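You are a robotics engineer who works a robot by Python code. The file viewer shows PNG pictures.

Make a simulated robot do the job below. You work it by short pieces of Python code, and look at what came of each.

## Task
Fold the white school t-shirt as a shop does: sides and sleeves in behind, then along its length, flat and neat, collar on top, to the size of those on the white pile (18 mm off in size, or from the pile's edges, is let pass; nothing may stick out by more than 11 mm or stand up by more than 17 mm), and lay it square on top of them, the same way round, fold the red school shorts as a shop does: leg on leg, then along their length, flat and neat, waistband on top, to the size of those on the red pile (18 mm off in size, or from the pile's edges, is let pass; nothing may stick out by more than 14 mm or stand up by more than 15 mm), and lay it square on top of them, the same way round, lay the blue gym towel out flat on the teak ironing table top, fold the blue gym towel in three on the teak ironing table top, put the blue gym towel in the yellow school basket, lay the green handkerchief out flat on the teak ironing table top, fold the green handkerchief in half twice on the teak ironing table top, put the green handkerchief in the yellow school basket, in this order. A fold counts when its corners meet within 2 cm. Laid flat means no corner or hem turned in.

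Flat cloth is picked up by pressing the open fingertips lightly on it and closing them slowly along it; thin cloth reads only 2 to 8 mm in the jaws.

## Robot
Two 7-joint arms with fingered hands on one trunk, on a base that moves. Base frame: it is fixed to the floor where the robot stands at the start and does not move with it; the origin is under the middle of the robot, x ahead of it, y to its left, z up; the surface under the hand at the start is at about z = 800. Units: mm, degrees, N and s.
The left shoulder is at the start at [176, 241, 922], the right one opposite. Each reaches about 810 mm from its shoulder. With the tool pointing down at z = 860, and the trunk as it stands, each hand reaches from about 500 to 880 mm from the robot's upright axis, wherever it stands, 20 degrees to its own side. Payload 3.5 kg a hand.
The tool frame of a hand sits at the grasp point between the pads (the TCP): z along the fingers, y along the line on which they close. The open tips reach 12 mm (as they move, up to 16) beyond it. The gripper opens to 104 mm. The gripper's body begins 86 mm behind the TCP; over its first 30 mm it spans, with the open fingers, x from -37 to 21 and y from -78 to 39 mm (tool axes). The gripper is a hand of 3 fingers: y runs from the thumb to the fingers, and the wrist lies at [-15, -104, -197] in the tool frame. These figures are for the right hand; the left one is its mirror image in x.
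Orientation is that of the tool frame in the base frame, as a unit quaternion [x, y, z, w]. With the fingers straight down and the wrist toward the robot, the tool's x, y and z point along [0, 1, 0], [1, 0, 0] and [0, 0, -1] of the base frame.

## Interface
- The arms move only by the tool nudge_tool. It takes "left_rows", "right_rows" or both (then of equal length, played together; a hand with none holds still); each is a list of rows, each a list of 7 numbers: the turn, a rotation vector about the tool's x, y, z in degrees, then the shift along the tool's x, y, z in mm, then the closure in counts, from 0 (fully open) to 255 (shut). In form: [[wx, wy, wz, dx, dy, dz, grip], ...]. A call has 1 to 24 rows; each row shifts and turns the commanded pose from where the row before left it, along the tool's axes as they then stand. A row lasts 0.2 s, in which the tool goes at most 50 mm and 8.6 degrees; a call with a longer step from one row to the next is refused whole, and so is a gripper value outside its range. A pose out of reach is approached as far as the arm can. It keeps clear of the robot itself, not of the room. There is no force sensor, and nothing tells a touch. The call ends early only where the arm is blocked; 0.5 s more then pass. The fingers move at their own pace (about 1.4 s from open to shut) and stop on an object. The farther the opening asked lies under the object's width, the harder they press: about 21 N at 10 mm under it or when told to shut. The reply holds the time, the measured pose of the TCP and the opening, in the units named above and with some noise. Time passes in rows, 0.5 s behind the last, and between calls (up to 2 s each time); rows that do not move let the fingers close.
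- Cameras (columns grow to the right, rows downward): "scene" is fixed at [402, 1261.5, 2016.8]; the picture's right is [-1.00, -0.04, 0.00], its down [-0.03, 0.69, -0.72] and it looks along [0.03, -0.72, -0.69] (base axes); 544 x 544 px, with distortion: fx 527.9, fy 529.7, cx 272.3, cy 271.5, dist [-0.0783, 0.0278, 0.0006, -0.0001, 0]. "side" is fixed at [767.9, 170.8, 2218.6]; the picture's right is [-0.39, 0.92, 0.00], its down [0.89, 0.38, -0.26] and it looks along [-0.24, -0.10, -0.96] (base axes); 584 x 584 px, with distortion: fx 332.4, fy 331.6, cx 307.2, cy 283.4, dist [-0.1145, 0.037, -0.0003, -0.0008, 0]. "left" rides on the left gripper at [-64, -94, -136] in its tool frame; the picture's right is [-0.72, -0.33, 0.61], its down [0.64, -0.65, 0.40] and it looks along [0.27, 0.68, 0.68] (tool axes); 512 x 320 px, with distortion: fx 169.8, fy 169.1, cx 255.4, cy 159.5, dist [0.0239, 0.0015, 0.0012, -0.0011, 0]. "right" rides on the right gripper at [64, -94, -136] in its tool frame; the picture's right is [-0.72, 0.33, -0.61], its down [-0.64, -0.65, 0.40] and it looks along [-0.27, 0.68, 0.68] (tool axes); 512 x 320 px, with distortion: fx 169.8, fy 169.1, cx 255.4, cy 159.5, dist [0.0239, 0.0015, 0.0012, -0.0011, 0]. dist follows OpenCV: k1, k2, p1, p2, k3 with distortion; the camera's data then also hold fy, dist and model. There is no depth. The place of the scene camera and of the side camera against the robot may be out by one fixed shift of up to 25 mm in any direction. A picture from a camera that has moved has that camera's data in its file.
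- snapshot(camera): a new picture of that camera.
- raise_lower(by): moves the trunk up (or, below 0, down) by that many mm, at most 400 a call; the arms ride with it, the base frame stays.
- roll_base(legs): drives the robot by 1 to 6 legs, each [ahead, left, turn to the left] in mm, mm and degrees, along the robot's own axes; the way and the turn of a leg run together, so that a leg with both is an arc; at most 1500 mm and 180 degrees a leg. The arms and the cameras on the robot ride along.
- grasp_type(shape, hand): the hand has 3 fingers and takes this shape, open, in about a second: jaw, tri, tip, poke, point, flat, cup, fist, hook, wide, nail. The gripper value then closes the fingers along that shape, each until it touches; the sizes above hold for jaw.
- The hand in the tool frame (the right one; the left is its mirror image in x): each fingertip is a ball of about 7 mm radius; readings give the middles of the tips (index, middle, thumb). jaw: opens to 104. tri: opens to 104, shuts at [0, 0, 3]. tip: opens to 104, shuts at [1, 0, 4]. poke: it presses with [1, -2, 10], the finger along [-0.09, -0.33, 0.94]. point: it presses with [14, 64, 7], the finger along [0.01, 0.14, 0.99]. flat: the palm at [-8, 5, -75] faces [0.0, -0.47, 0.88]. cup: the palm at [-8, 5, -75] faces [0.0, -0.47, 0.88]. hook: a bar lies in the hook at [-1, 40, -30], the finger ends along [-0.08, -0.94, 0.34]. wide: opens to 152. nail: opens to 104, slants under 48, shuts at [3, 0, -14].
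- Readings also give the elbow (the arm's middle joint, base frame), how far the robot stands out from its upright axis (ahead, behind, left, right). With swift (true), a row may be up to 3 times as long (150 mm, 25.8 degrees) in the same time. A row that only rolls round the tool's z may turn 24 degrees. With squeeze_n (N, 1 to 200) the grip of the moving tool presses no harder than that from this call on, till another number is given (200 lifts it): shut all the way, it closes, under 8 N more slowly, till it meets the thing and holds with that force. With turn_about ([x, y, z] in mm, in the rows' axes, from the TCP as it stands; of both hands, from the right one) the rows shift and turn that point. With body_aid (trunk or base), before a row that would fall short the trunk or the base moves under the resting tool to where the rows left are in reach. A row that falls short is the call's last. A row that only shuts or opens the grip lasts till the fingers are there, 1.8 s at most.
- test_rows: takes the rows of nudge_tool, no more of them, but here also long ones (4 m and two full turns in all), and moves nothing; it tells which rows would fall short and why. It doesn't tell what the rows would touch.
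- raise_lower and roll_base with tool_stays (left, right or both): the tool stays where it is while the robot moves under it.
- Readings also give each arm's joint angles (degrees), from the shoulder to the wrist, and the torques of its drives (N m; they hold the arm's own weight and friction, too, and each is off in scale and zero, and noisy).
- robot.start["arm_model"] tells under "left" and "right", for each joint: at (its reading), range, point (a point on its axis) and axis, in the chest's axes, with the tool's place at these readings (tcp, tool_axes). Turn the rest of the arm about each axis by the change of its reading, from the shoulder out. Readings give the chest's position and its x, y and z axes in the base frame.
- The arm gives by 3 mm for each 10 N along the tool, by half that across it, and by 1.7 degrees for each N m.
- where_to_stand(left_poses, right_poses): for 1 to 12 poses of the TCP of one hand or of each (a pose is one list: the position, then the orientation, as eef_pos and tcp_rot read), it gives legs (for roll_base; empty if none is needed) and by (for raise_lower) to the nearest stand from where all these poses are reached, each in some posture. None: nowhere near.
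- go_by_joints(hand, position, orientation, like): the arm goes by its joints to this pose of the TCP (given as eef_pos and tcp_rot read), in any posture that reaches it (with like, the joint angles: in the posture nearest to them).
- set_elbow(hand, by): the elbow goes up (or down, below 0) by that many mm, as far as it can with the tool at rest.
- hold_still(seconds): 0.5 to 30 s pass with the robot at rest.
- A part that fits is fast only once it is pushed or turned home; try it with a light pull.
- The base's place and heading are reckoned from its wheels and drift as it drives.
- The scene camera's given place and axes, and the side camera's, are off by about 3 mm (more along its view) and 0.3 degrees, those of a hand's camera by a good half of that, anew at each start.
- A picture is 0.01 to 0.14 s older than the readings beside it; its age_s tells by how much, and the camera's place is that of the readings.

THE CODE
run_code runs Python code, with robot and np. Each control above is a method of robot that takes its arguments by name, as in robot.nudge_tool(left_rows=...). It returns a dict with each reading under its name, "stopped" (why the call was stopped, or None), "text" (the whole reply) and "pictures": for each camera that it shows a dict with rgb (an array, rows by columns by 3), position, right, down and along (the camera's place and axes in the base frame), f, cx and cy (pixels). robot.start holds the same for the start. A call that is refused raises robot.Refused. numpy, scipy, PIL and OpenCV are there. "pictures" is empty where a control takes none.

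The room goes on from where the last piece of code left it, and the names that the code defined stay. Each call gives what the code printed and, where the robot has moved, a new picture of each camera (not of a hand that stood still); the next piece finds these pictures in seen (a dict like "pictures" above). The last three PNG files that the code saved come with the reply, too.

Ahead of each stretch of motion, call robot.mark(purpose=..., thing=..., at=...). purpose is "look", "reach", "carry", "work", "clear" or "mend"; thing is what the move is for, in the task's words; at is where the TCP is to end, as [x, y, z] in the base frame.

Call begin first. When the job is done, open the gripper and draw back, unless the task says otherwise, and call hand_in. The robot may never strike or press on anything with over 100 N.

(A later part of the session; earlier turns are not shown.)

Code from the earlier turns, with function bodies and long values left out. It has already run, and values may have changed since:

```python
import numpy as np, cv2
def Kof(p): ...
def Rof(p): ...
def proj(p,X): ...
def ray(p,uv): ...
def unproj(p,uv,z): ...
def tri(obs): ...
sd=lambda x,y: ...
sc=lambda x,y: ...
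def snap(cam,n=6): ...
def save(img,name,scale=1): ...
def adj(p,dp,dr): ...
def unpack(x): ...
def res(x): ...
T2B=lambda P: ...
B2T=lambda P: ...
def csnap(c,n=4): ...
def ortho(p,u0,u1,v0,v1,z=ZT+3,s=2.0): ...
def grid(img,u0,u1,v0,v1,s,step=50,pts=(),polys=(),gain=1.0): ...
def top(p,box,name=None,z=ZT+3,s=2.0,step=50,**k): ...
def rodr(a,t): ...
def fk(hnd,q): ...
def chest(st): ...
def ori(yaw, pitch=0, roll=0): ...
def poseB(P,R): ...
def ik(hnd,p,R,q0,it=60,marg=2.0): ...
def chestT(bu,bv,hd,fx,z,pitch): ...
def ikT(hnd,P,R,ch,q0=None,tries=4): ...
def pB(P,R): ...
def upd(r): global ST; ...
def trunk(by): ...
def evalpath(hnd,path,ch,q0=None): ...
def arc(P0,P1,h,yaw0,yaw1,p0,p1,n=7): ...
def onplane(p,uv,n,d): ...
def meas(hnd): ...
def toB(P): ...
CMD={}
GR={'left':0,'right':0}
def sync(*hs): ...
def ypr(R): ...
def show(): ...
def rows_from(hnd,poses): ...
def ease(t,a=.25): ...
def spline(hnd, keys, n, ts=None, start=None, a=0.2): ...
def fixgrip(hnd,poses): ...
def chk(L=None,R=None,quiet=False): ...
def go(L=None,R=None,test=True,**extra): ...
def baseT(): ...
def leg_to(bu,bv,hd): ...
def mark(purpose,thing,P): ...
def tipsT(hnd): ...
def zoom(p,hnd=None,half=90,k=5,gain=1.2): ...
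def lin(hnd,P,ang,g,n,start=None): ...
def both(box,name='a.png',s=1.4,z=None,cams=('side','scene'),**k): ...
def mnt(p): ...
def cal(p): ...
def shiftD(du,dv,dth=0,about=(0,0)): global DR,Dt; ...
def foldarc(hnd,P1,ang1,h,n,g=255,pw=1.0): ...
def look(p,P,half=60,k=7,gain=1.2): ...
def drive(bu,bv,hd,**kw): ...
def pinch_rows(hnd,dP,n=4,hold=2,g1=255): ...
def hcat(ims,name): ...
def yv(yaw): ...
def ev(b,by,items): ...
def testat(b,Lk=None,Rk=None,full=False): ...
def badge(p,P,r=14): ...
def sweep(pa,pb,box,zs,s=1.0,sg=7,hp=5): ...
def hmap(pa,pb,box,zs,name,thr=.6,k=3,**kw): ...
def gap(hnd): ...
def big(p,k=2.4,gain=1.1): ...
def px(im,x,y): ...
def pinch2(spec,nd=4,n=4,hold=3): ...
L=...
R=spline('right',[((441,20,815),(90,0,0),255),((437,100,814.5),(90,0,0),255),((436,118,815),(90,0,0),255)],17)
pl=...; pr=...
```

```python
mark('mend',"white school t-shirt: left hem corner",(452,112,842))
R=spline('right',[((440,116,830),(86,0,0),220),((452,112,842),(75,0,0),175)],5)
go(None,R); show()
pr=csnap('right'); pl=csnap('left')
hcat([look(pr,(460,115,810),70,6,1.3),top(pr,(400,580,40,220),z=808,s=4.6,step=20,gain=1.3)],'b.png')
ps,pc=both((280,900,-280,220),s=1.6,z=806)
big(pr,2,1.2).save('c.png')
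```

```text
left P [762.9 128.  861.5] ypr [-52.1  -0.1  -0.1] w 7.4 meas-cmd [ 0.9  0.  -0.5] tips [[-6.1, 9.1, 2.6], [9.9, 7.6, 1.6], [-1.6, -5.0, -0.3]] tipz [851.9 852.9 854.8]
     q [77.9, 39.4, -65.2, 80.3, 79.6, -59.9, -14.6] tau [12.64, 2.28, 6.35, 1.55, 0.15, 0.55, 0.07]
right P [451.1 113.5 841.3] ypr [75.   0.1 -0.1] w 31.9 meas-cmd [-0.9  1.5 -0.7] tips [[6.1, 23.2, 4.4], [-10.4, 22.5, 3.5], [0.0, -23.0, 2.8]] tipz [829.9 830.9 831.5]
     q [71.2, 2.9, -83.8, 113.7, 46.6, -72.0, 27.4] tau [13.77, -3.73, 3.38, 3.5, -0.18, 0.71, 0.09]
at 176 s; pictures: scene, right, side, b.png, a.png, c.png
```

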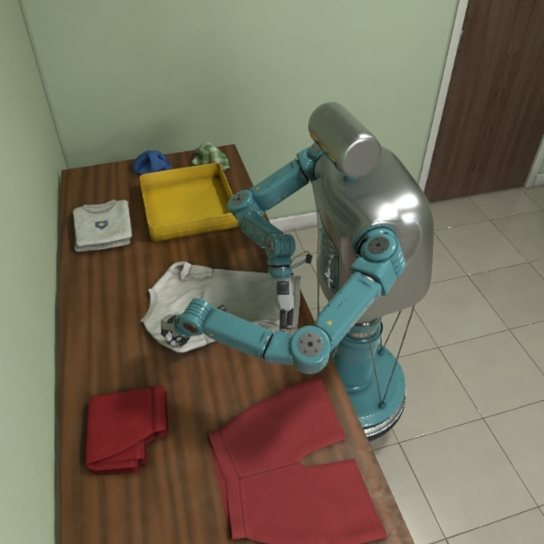

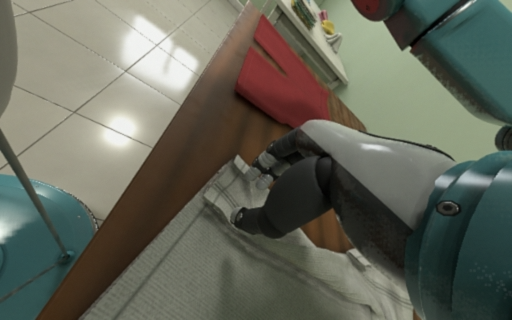

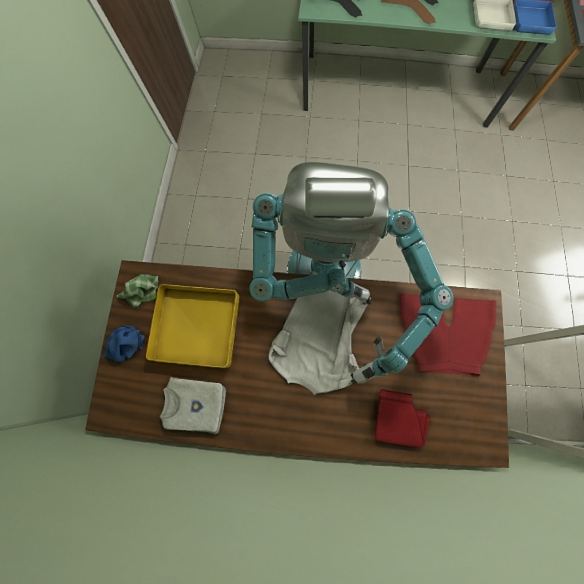

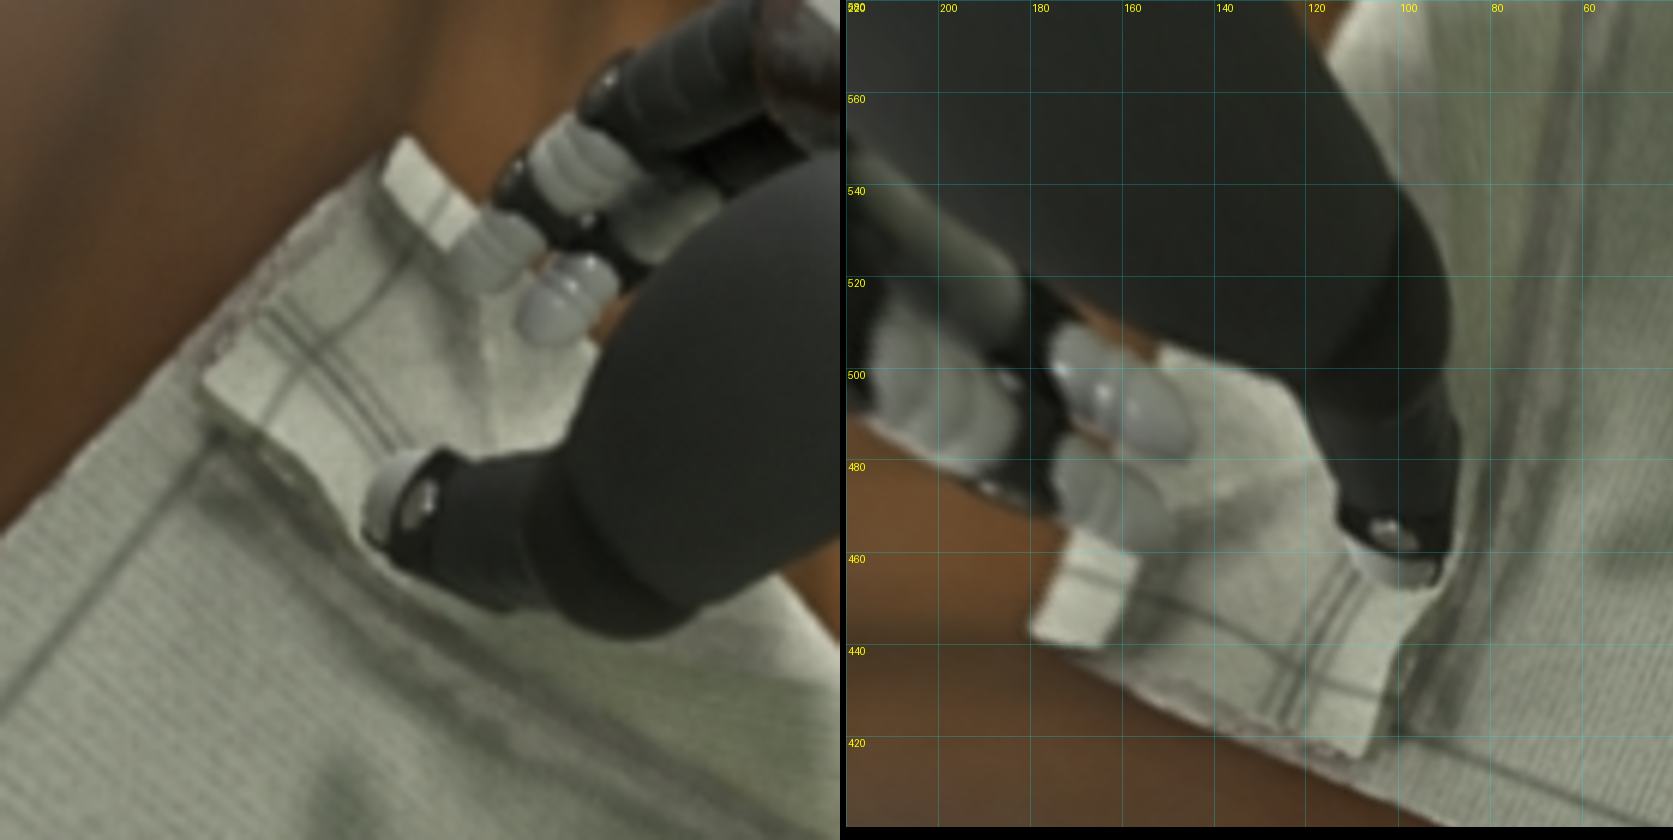

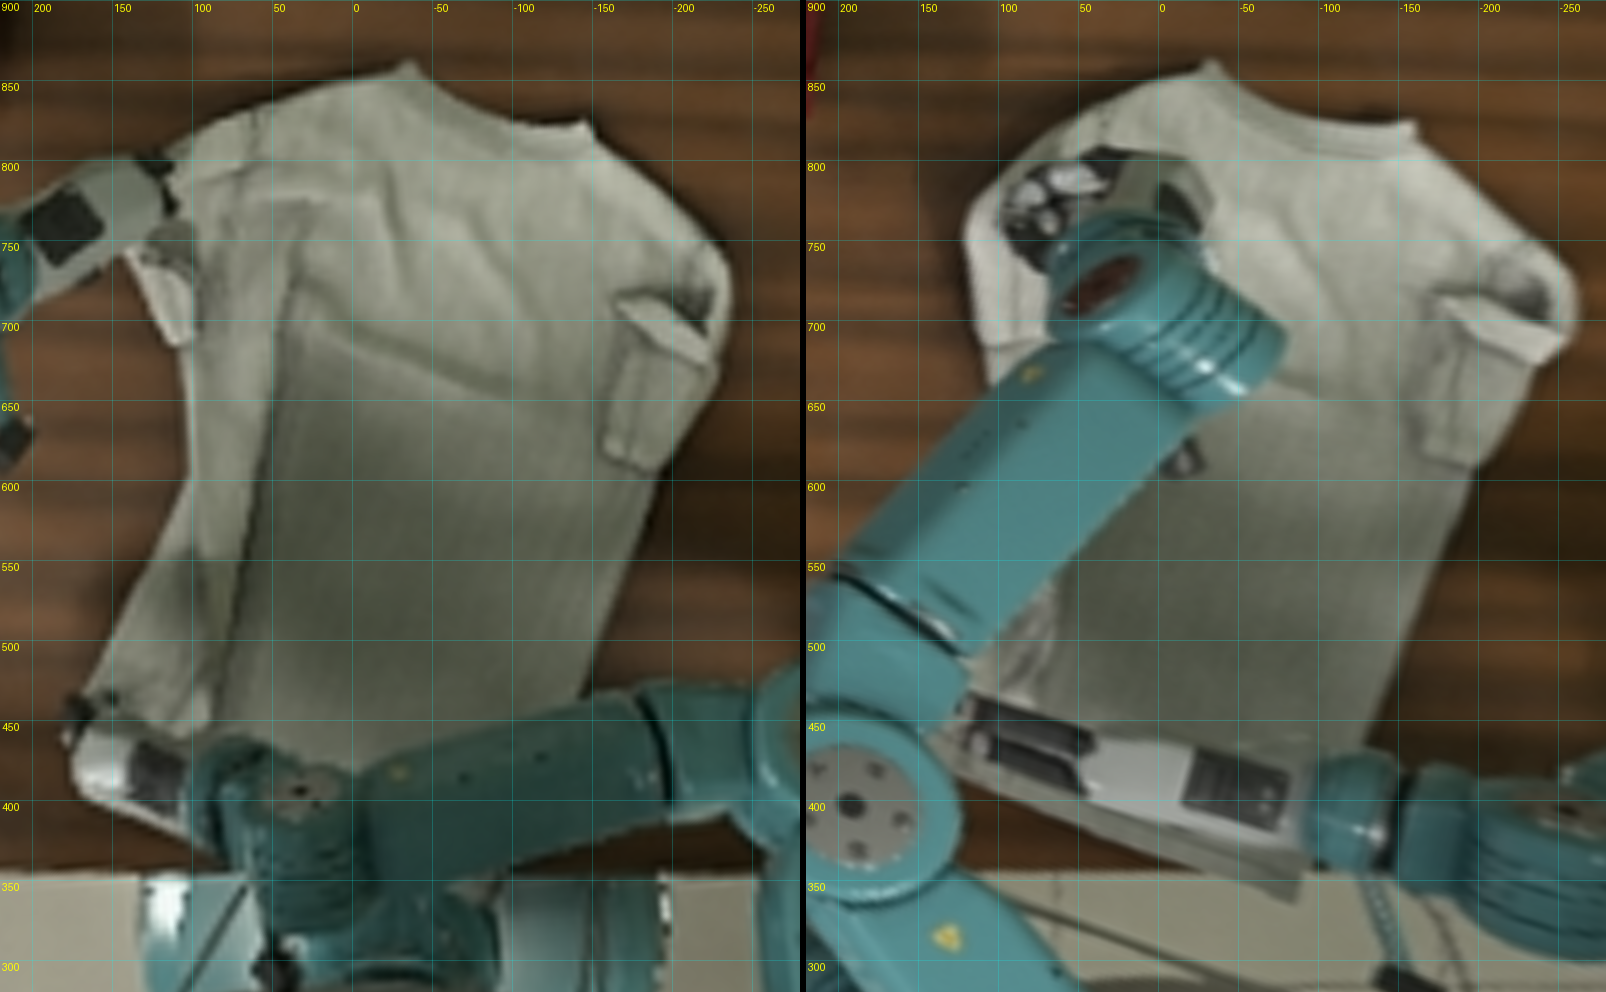

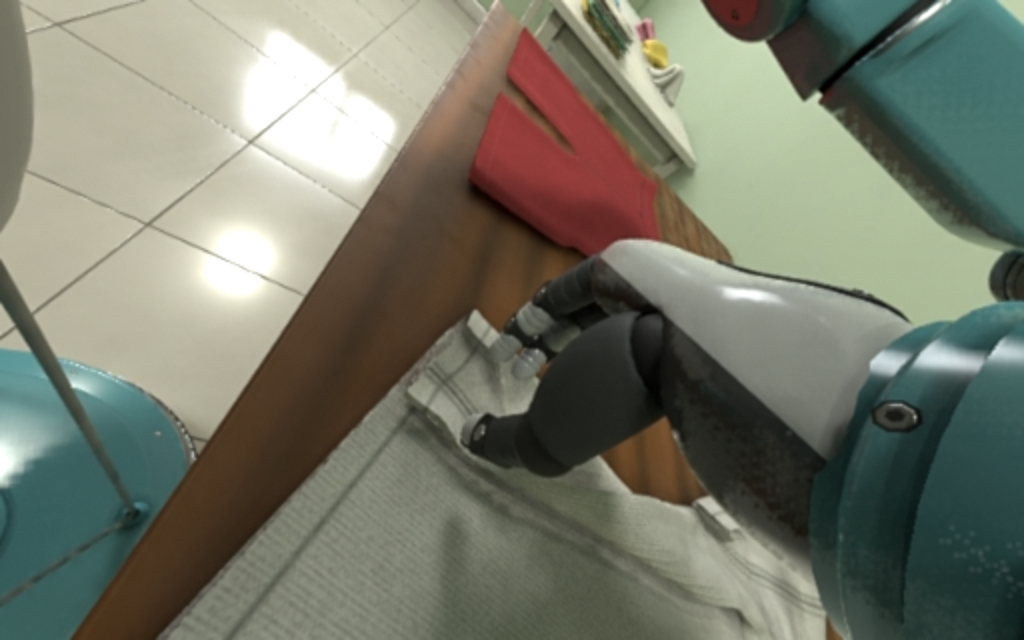

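```python
L,R=pinch2({'right':((446,97,814.5),(72,1.5,0),168,12*yv(72))},nd=4,n=5)
R[0]=(np.array([448,103,838.]),R[0][1],R[0][2]); R[1]=(np.array([446,97,828.]),R[1][1],R[1][2])
go(None,R); show(); print(gap('right'))
pr=csnap('right')
look(pr,(450,110,810),60,8,1.4).save('a.png')
```

```text
right hand would fall short: row 1, 2 (row 1: the arm would meet the robot's body; short by 4.0 mm and 0.0 degrees; another posture of the arm reaches the last pose; with body_aid the robot looks for a place from which the rows are in reach)
right fingertips at the last pose, as now bent (base frame): [[385.0, 267.0, 811.0], [402.0, 266.0, 811.0], [391.0, 219.0, 810.0]]
Traceback (most recent call last):
  File "code85", line 3, in <module>
    go(None,R); show(); print(gap('right'))
    ~~^^^^^^^^
  File "code13", line 55, in go
    if test and not chk(part.get('left'),part.get('right'),quiet=True): raise RuntimeError('rows would fall short')
                                                                        ^^^^^^^^^^^^^^^^^^^^^^^^^^^^^^^^^^^^^^^^^^^
RuntimeError: rows would fall short
at 176 s; pictures: scene, side
```

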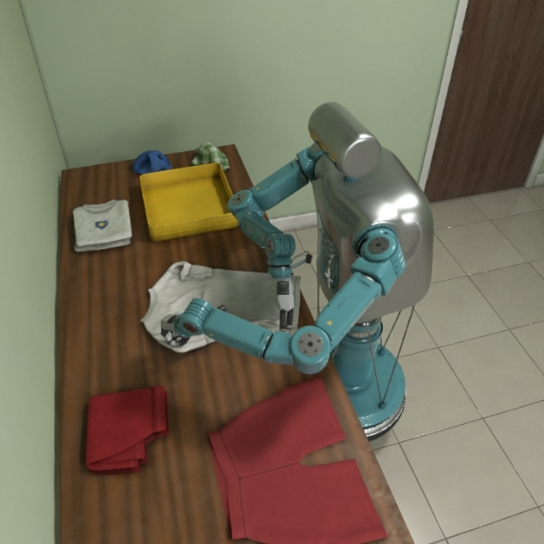

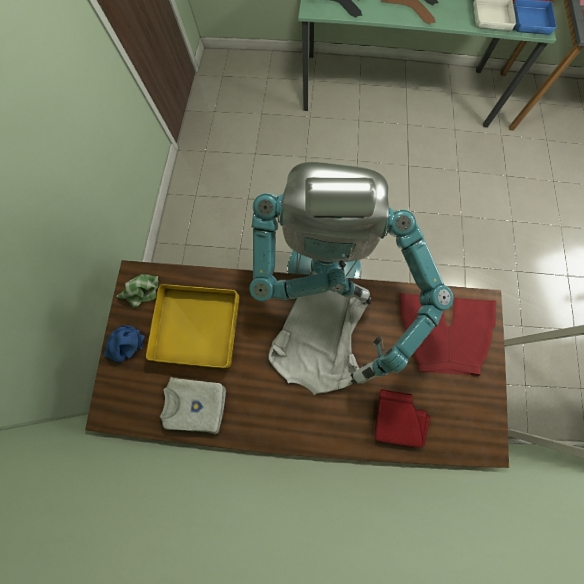

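```python
L,R=pinch2({'right':((448,97,814.5),(82,1.5,0),168,12*yv(82))},nd=4,n=5)
R[0]=(np.array([450,104,838.]),R[0][1],R[0][2]); R[1]=(np.array([448,97,828.]),R[1][1],R[1][2])
go(None,R); show(); print(gap('right'))
pr=csnap('right')
look(pr,(450,110,810),60,8,1.4).save('a.png')
```

```text
left P [762.7 128.1 861.3] ypr [-52.1  -0.1  -0.1] w 7.4 meas-cmd [ 0.7  0.1 -0.7] tips [[-6.1, 9.1, 2.6], [9.9, 7.6, 1.6], [-1.6, -5.0, -0.3]] tipz [851.7 852.7 854.6]
     q [79.1, 39.9, -66.9, 80.5, 80.5, -59.1, -14.2] tau [12.47, 2.04, 6.35, 1.6, 0.12, 0.52, 0.02]
right P [447.6 108.3 814.4] ypr [81.9  1.6 -0. ] w 7.7 meas-cmd [-2.  -0.6 -0.1] tips [[4.8, 8.9, 3.3], [-10.9, 7.7, 0.6], [0.0, -2.3, 0.2]] tipz [804.3 807.  807.1]
     q [69.9, 5.9, -86.8, 112.0, 48.7, -63.9, 18.8] tau [13.49, -2.77, 3.43, 3.5, -0.15, 0.52, 0.15]
11.2
at 179 s; pictures: scene, right, side, a.png
```

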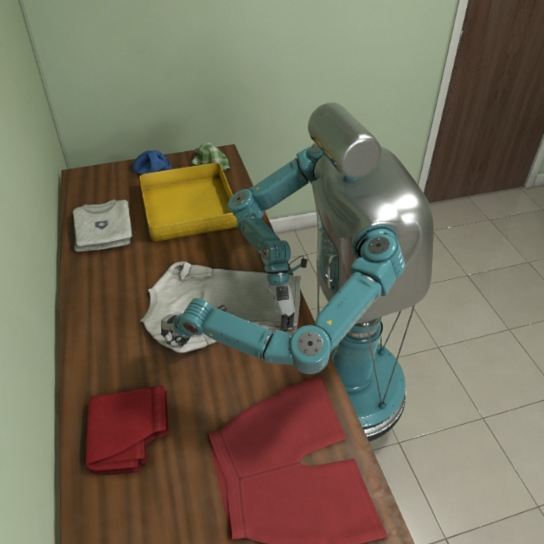

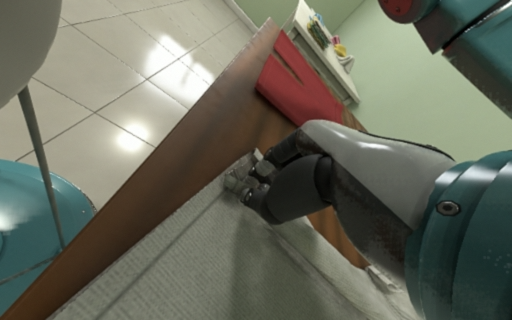

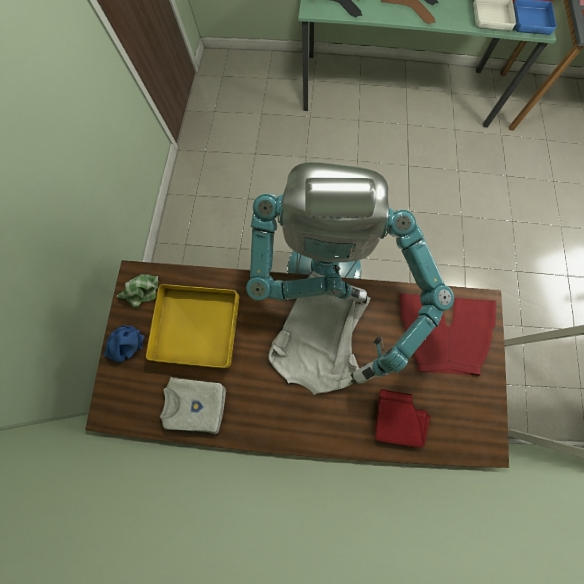

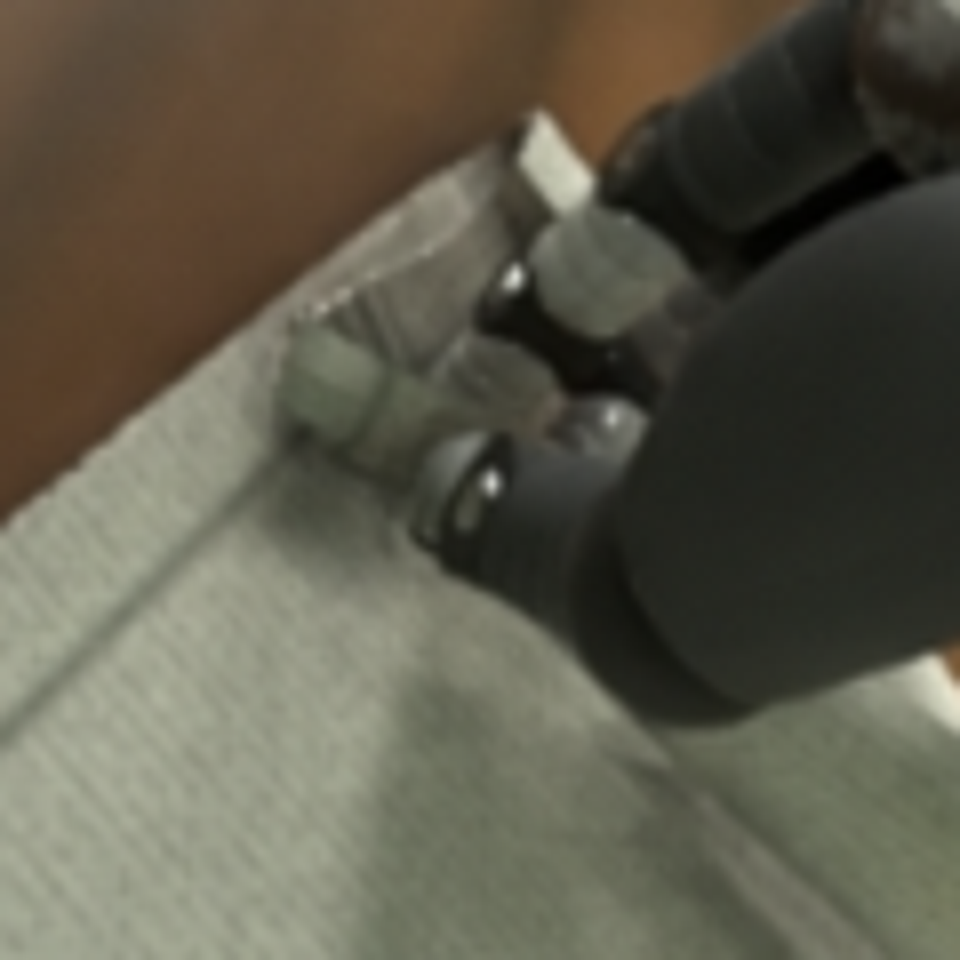

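```python
Lk=[((762,128,861),(-52,0,0)),((790,150,870),(-60,0,0)),((815,165,868),(-66,0,0)),((800,150,868),(-60,0,0)),((780,40,825),(-52,0,0))]
Rk=[((448,108,815),(82,0,0)),((472,172,870),(78,0,0)),((494,237,818),(72,0,0)),((400,-70,815),(70,0,0)),((425,-200,815),(85,0,0))]
for b in [(130,50,-3),(130,70,-3),(130,95,-8),(120,90,-3),(115,60,0)]:
    print(b,testat(b,Lk,Rk))
```

```text
(130, 50, -3) right hand would fall short: row 4, 5 (row 4: the arm would meet the robot's body; short by 177.0 mm and 1.0 degrees; another posture of the arm reach
(130, 70, -3) right hand would fall short: row 4, 5 (row 4: joint 4 at its end (1 is at the shoulder); short by 70.0 mm and 0.0 degrees; another posture of the arm 
(130, 95, -8) right hand would fall short: row 4 (row 4: joint 4 at its end (1 is at the shoulder); short by 35.0 mm and 0.0 degrees; another posture of the arm rea
(120, 90, -3) right hand would fall short: row 4, 5 (row 4: joint 4 at its end (1 is at the shoulder); short by 65.0 mm and 0.0 degrees; another posture of the arm 
(115, 60, 0) right hand would fall short: row 4, 5 (row 4: joint 4 at its end (1 is at the shoulder); short by 65.0 mm and 0.0 degrees; another posture of the arm
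at 180 s; pictures: scene, side
```

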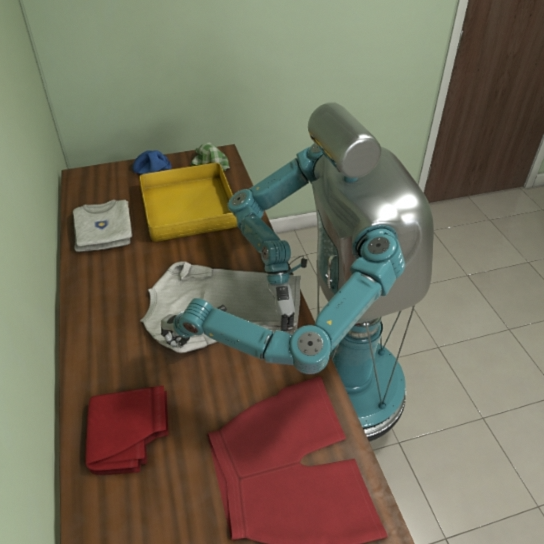

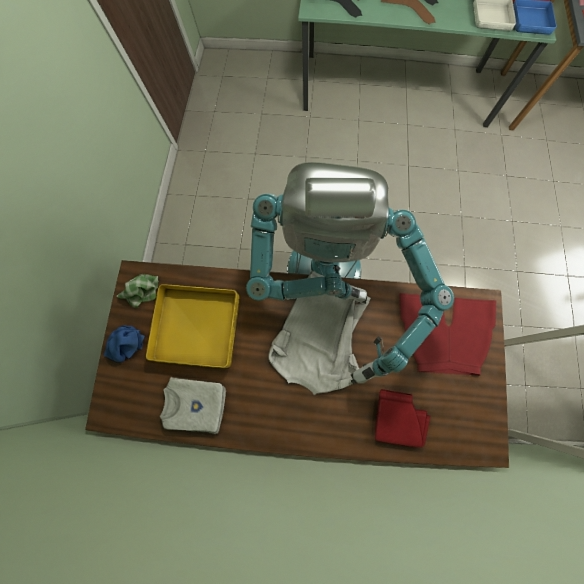

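```python
Rk=[((448,108,815),(82,0,0)),((472,172,870),(78,0,0)),((494,237,818),(72,0,0)),((470,-90,815),(90,0,0)),((500,-210,815),(100,0,0))]
for b in [baseT(),(125,20,0),(125,35,0),(125,50,-3),(110,30,0)]:
    print(np.round(b),testat(b,Lk,Rk))
```

```text
[130. -14.  -3.] every row is in reach
[125  20   0] every row is in reach
[125  35   0] every row is in reach
[125  50  -3] every row is in reach
[110  30   0] left hand would fall short: row 3 (row 3: the arm is stretched; short by 6.0 mm and 1.0 degrees; another posture of the arm reaches the last pose; wit
at 180 s; pictures: scene, side
```

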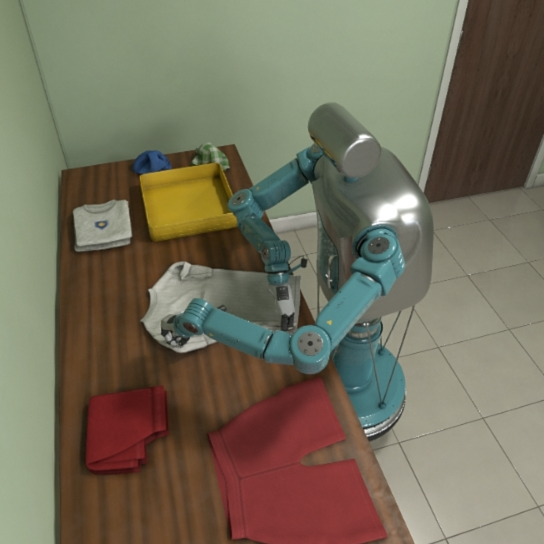

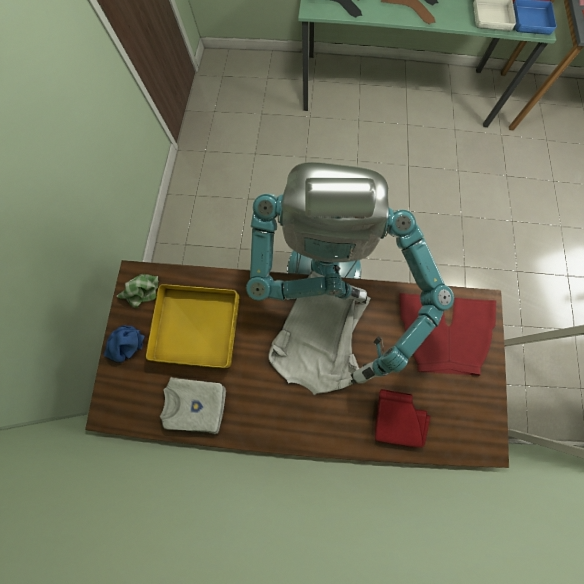

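```python
mark('mend',"white school t-shirt: left side opened",(494,237,818))
L=spline('left',[((790,148,868),(-60,0,0),255),((812,162,864),(-66,0,0),255)],14)
R=spline('right',[((454,125,848),(81,0,0),255),((470,172,866),(78,0,0),255),((487,220,846),(75,0,0),255),((493,236,818),(73,0,0),255)],14)
if chk(L,R):
    go(L,R); show(); print(gap('left'),gap('right'))
    pl=csnap('left'); pr=csnap('right')
    big(pl,1.8).save('b.png'); big(pr,1.8,1.3).save('c.png')
    ps,pc=both((300,920,-260,300),s=1.6,z=806)
```

```text
left 14 max turn 1.3 max step 5.5
right 14 max turn 1.0 max step 17.3
every row is in reach
left fingertips at the last pose, as now bent (base frame): [[721.0, 397.0, 861.0], [733.0, 409.0, 862.0], [716.0, 411.0, 864.0]]
right fingertips at the last pose, as now bent (base frame): [[386.0, 387.0, 815.0], [403.0, 384.0, 816.0], [391.0, 375.0, 818.0]]
left P [813.7 161.6 864.6] ypr [-66.1  -0.    0. ] w 7.3 meas-cmd [ 1.7 -0.4  0.6] tips [[-6.1, 9.1, 2.6], [9.6, 7.3, 2.4], [-1.6, -5.0, -0.3]] tipz [855.  855.2 857.9]
     q [83.9, 28.2, -62.0, 46.9, 94.3, -69.3, -53.0] tau [14.42, 2.01, 4.72, 2.17, 0.35, 0.35, 0.05]
right P [491.6 236.  818.3] ypr [73.3  0.2  0.2] w 4.4 meas-cmd [-1.4  0.   0.3] tips [[7.5, 8.2, 3.2], [-10.4, 5.3, 1.9], [1.3, -3.2, -0.5]] tipz [808.2 809.4 811.8]
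     q [77.3, -19.6, -90.6, 77.1, 52.5, -57.3, 23.6] tau [13.88, -4.37, 3.73, 3.36, -0.21, 0.76, 0.22]
14.1 11.399999999999999
at 183 s; pictures: scene, right, left, side, b.png, c.png, a.png
```

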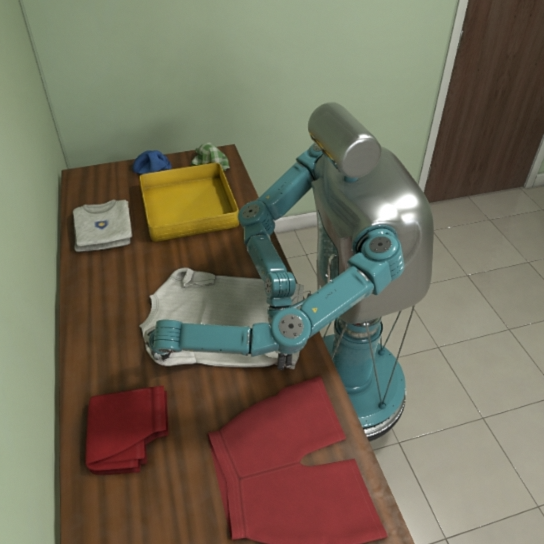

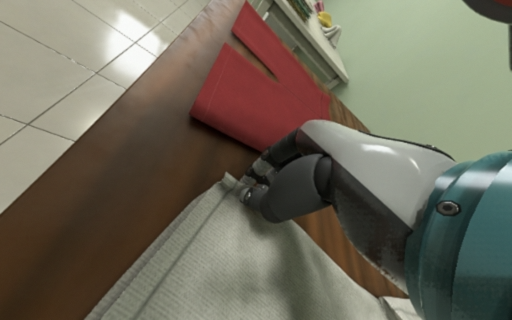

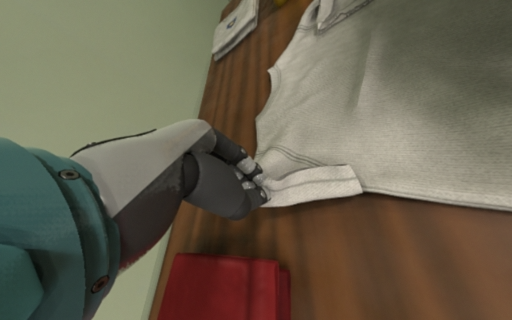

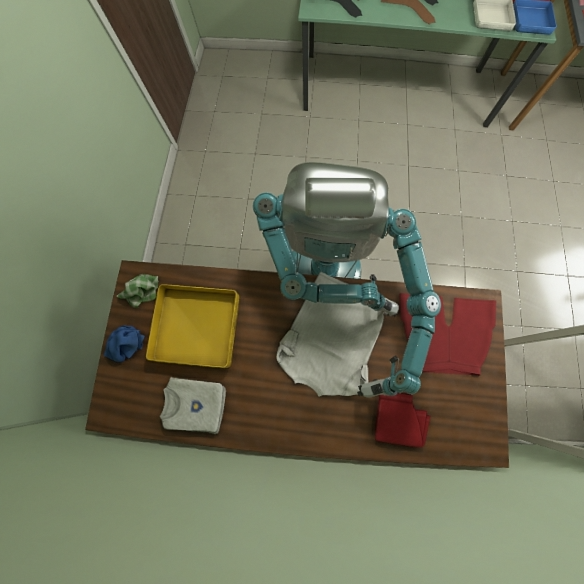

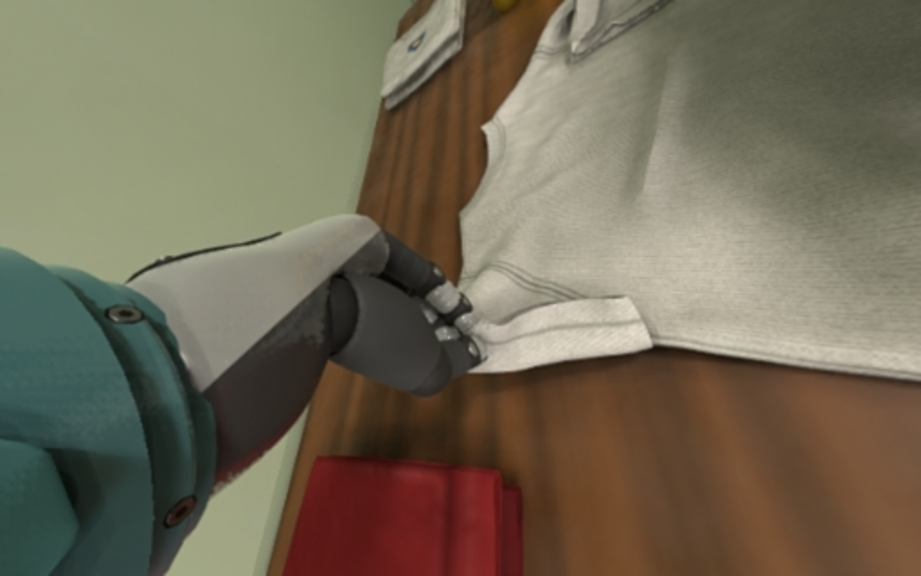

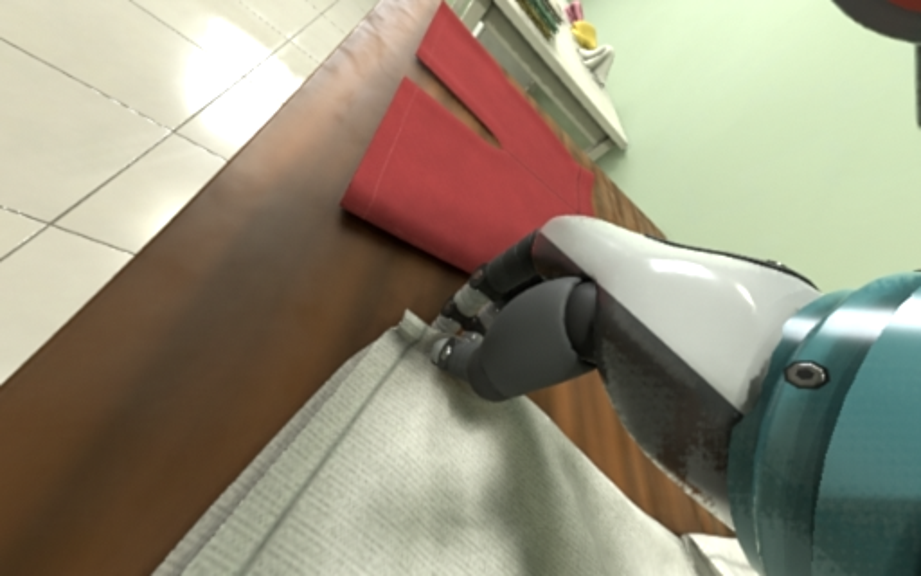

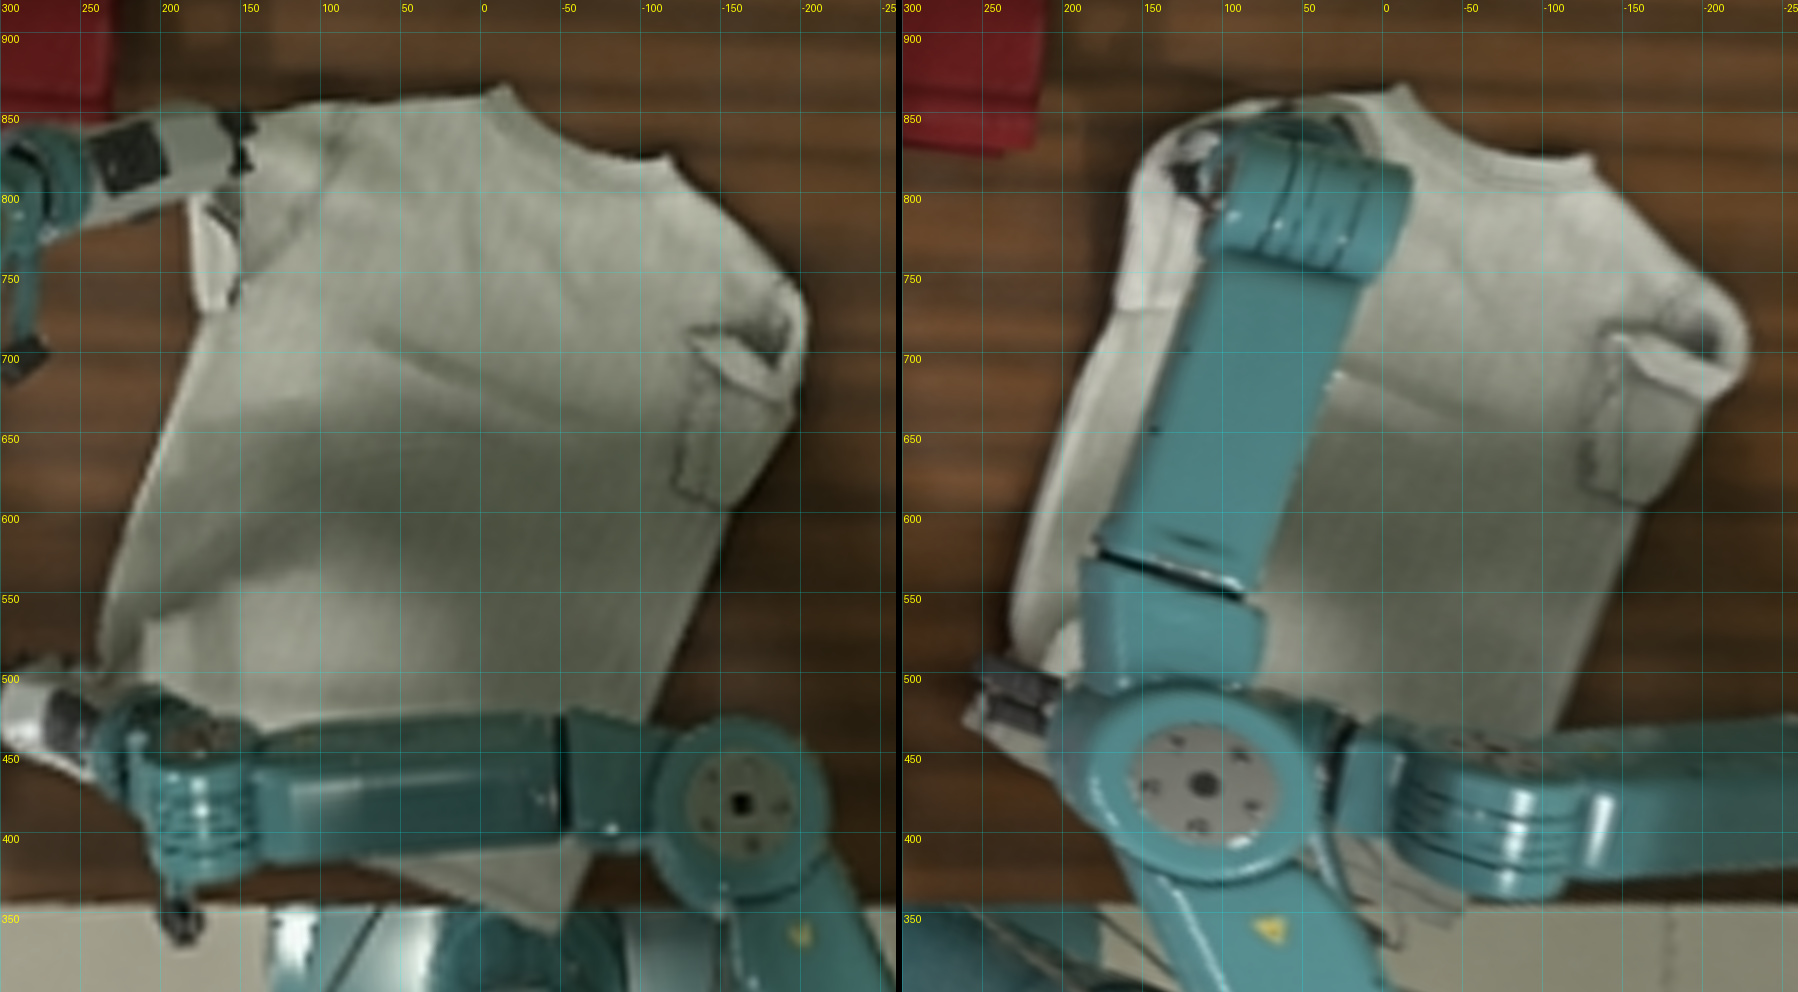

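```python
SO=np.array([402,115.]); SH=-22.4
def S(a,l,z): return np.r_[SO+a*yv(SH)[:2]+l*yv(SH+90)[:2],z]
def toS(P): d=np.array(P[:2],float)-SO; return np.round([d@yv(SH)[:2],d@yv(SH+90)[:2]],1)
print(S(358,118,823),S(385,162,812))
mark('work',"white school t-shirt: left sleeve folded in",S(358,118,823))
L=spline('left',[(S(361,165,860),(-67,0,0),255),(S(359,132,842),(-68,0,0),255),(S(358,118,822),(-68,0,0),255)],8)
st=(L[-1][0],np.array([-68,0,0.]),255)
L+=spline('left',[(S(359,116,822),(-68,0,0),190)],3,start=st,a=0); L+=[L[-1]]
st=(L[-1][0],np.array([-68,0,0.]),190)
L+=spline('left',[(S(366,120,846),(-70,0,2),185),(S(380,155,856),(-80,0,8),165)],6,start=st)
if chk(L):
    go(L); show()
    pl=csnap('left'); ps=csnap('side'); pc=csnap('scene')
    big(pl,2).save('b.png')
    hcat([top(p,(680,900,0,220),z=812,s=2.8,step=20,gain=1.1) for p in (pl,ps,pc)],'a.png')
```

```text
[777.95378444  87.67323723 823.        ] [819.68362391 118.06436255 812.        ]
left 18 max turn 3.9 max step 16.0
every row is in reach
left fingertips at the last pose, as now bent (base frame): [[735.0, 352.0, 852.0], [748.0, 361.0, 856.0], [732.0, 366.0, 856.0]]
left P [813.9 113.5 854.9] ypr [-80.    0.2   7.9] w 34.2 meas-cmd [ 1.5  0.  -1.1] tips [[-5.8, 24.8, 4.8], [11.6, 24.6, 3.2], [-0.6, -26.2, 3.1]] tipz [842.4 846.4 844.7]
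     q [82.9, 23.9, -62.6, 48.5, 93.2, -67.6, -64.5] tau [14.68, 0.51, 4.59, 2.0, 0.38, 0.29, 0.11]
right P [492.9 235.6 817.1] ypr [73.3  0.2  0.2] w 4.4 meas-cmd [-0.1 -0.4 -0.9] tips [[7.5, 8.2, 3.2], [-10.4, 5.3, 1.9], [1.3, -3.2, -0.5]] tipz [807.  808.2 810.6]
     q [76.3, -19.5, -90.0, 77.0, 51.7, -57.8, 22.9] tau [14.07, -4.76, 3.63, 3.14, -0.14, 0.74, 0.16]
at 188 s; pictures: scene, left, side, b.png, a.png
```

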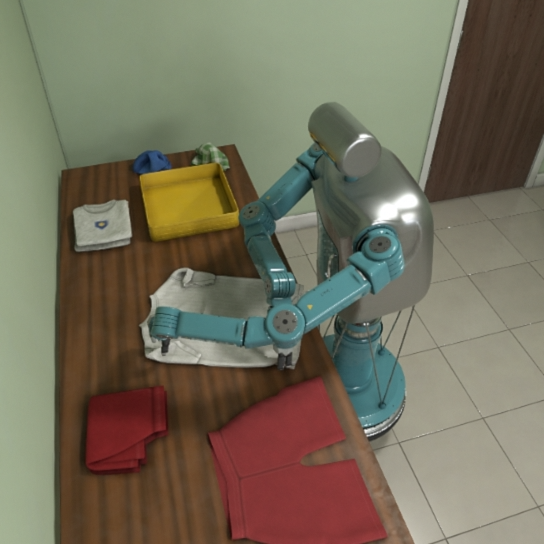

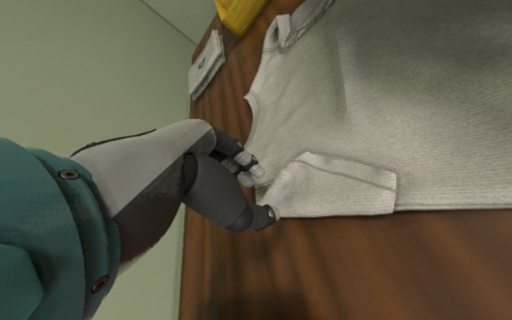

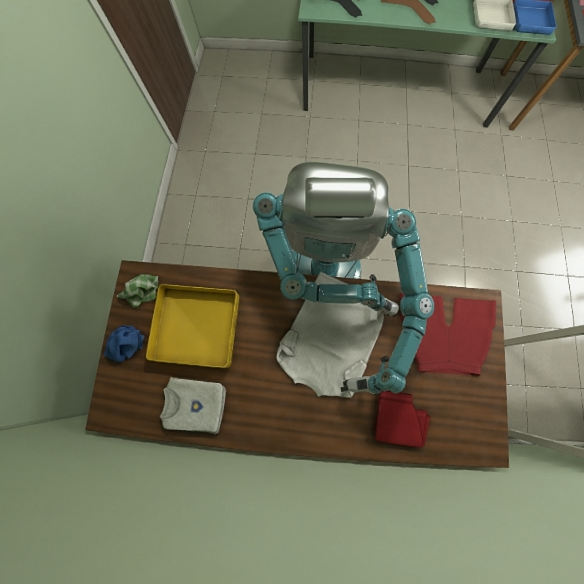

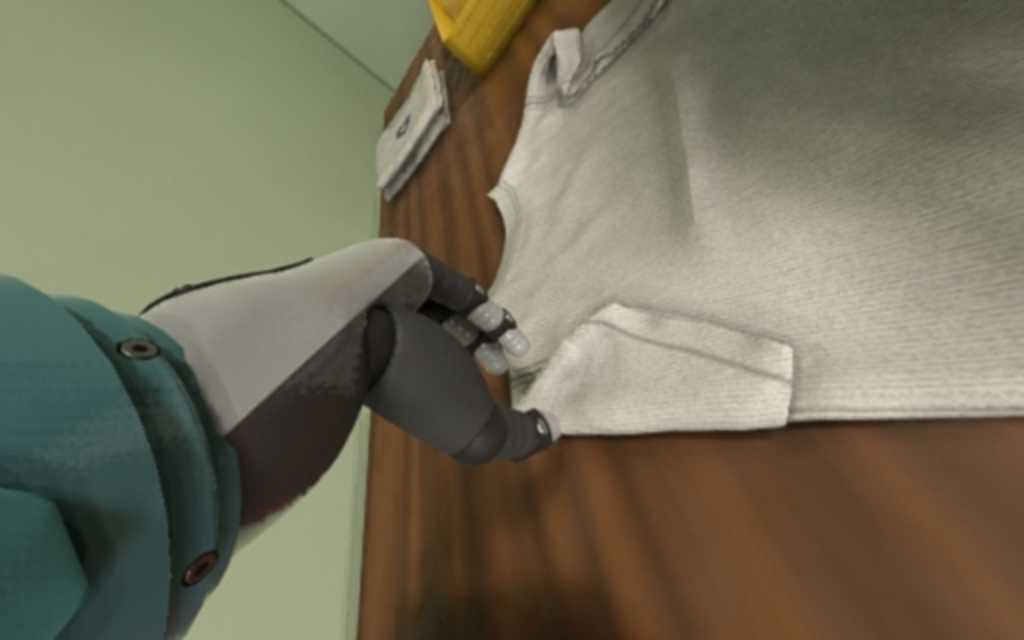

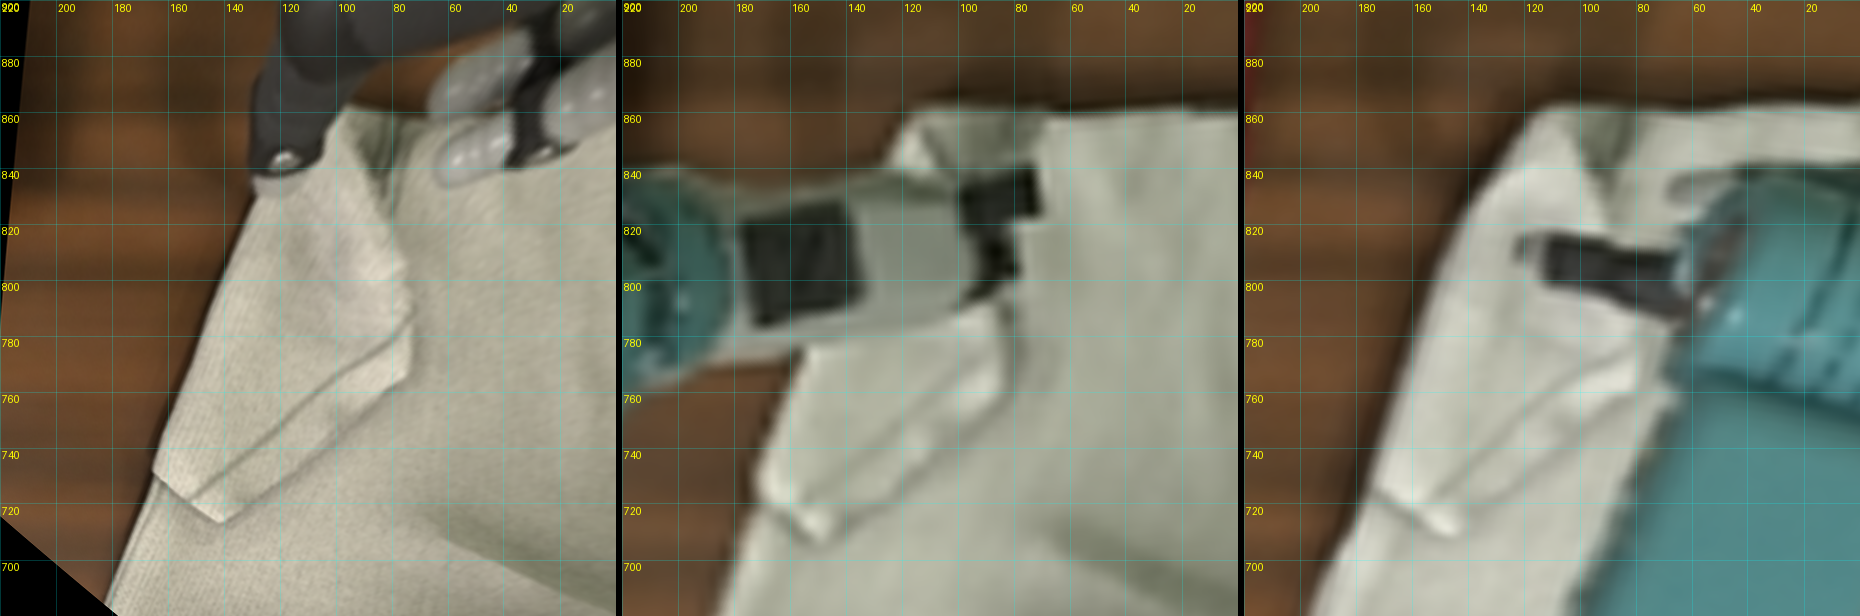

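```python
mark('reach',"white school t-shirt: left edge at the shoulder",(810,108,813))
for yw,ro in ((-95,8),(-90,10),(-85,10),(-85,14)):
    L,_=pinch2({'left':((809,120,813.5),(yw,-1,ro),168,14*yv(yw))},nd=5,n=5)
    print(yw,ro); ok=chk(L)
    if ok: break
if ok:
    go(L); show(); print(gap('left'))
    pl=csnap('left'); look(pl,(810,108,812),70,7,1.1).save('a.png')
```

```text
-95 8
left 14 max turn 3.7 max step 10.8
every row is in reach
left fingertips at the last pose, as now bent (base frame): [[734.0, 328.0, 808.0], [750.0, 332.0, 811.0], [728.0, 379.0, 811.0]]
left P [810.1 105.8 813.6] ypr [-94.9  -1.    8.2] w 4.9 meas-cmd [ 2.3 -0.3  0.1] tips [[-6.7, 7.1, 3.1], [10.6, 6.1, 3.3], [-1.3, -7.0, 2.1]] tipz [802.5 804.7 804.5]
     q [84.9, 11.0, -60.3, 20.7, 96.3, -75.2, -93.9] tau [14.19, 0.32, 2.84, 1.91, 0.37, -0.07, 0.05]
right P [492.6 235.3 817.5] ypr [73.3  0.3  0.2] w 4.4 meas-cmd [-0.4 -0.7 -0.5] tips [[7.5, 8.2, 3.2], [-10.4, 5.3, 1.9], [1.3, -3.2, -0.5]] tipz [807.4 808.6 811. ]
     q [76.3, -19.5, -89.9, 77.1, 51.7, -57.9, 23.0] tau [14.03, -4.7, 3.67, 3.12, -0.14, 0.73, 0.16]
14.1
at 192 s; pictures: scene, left, side, a.png
```

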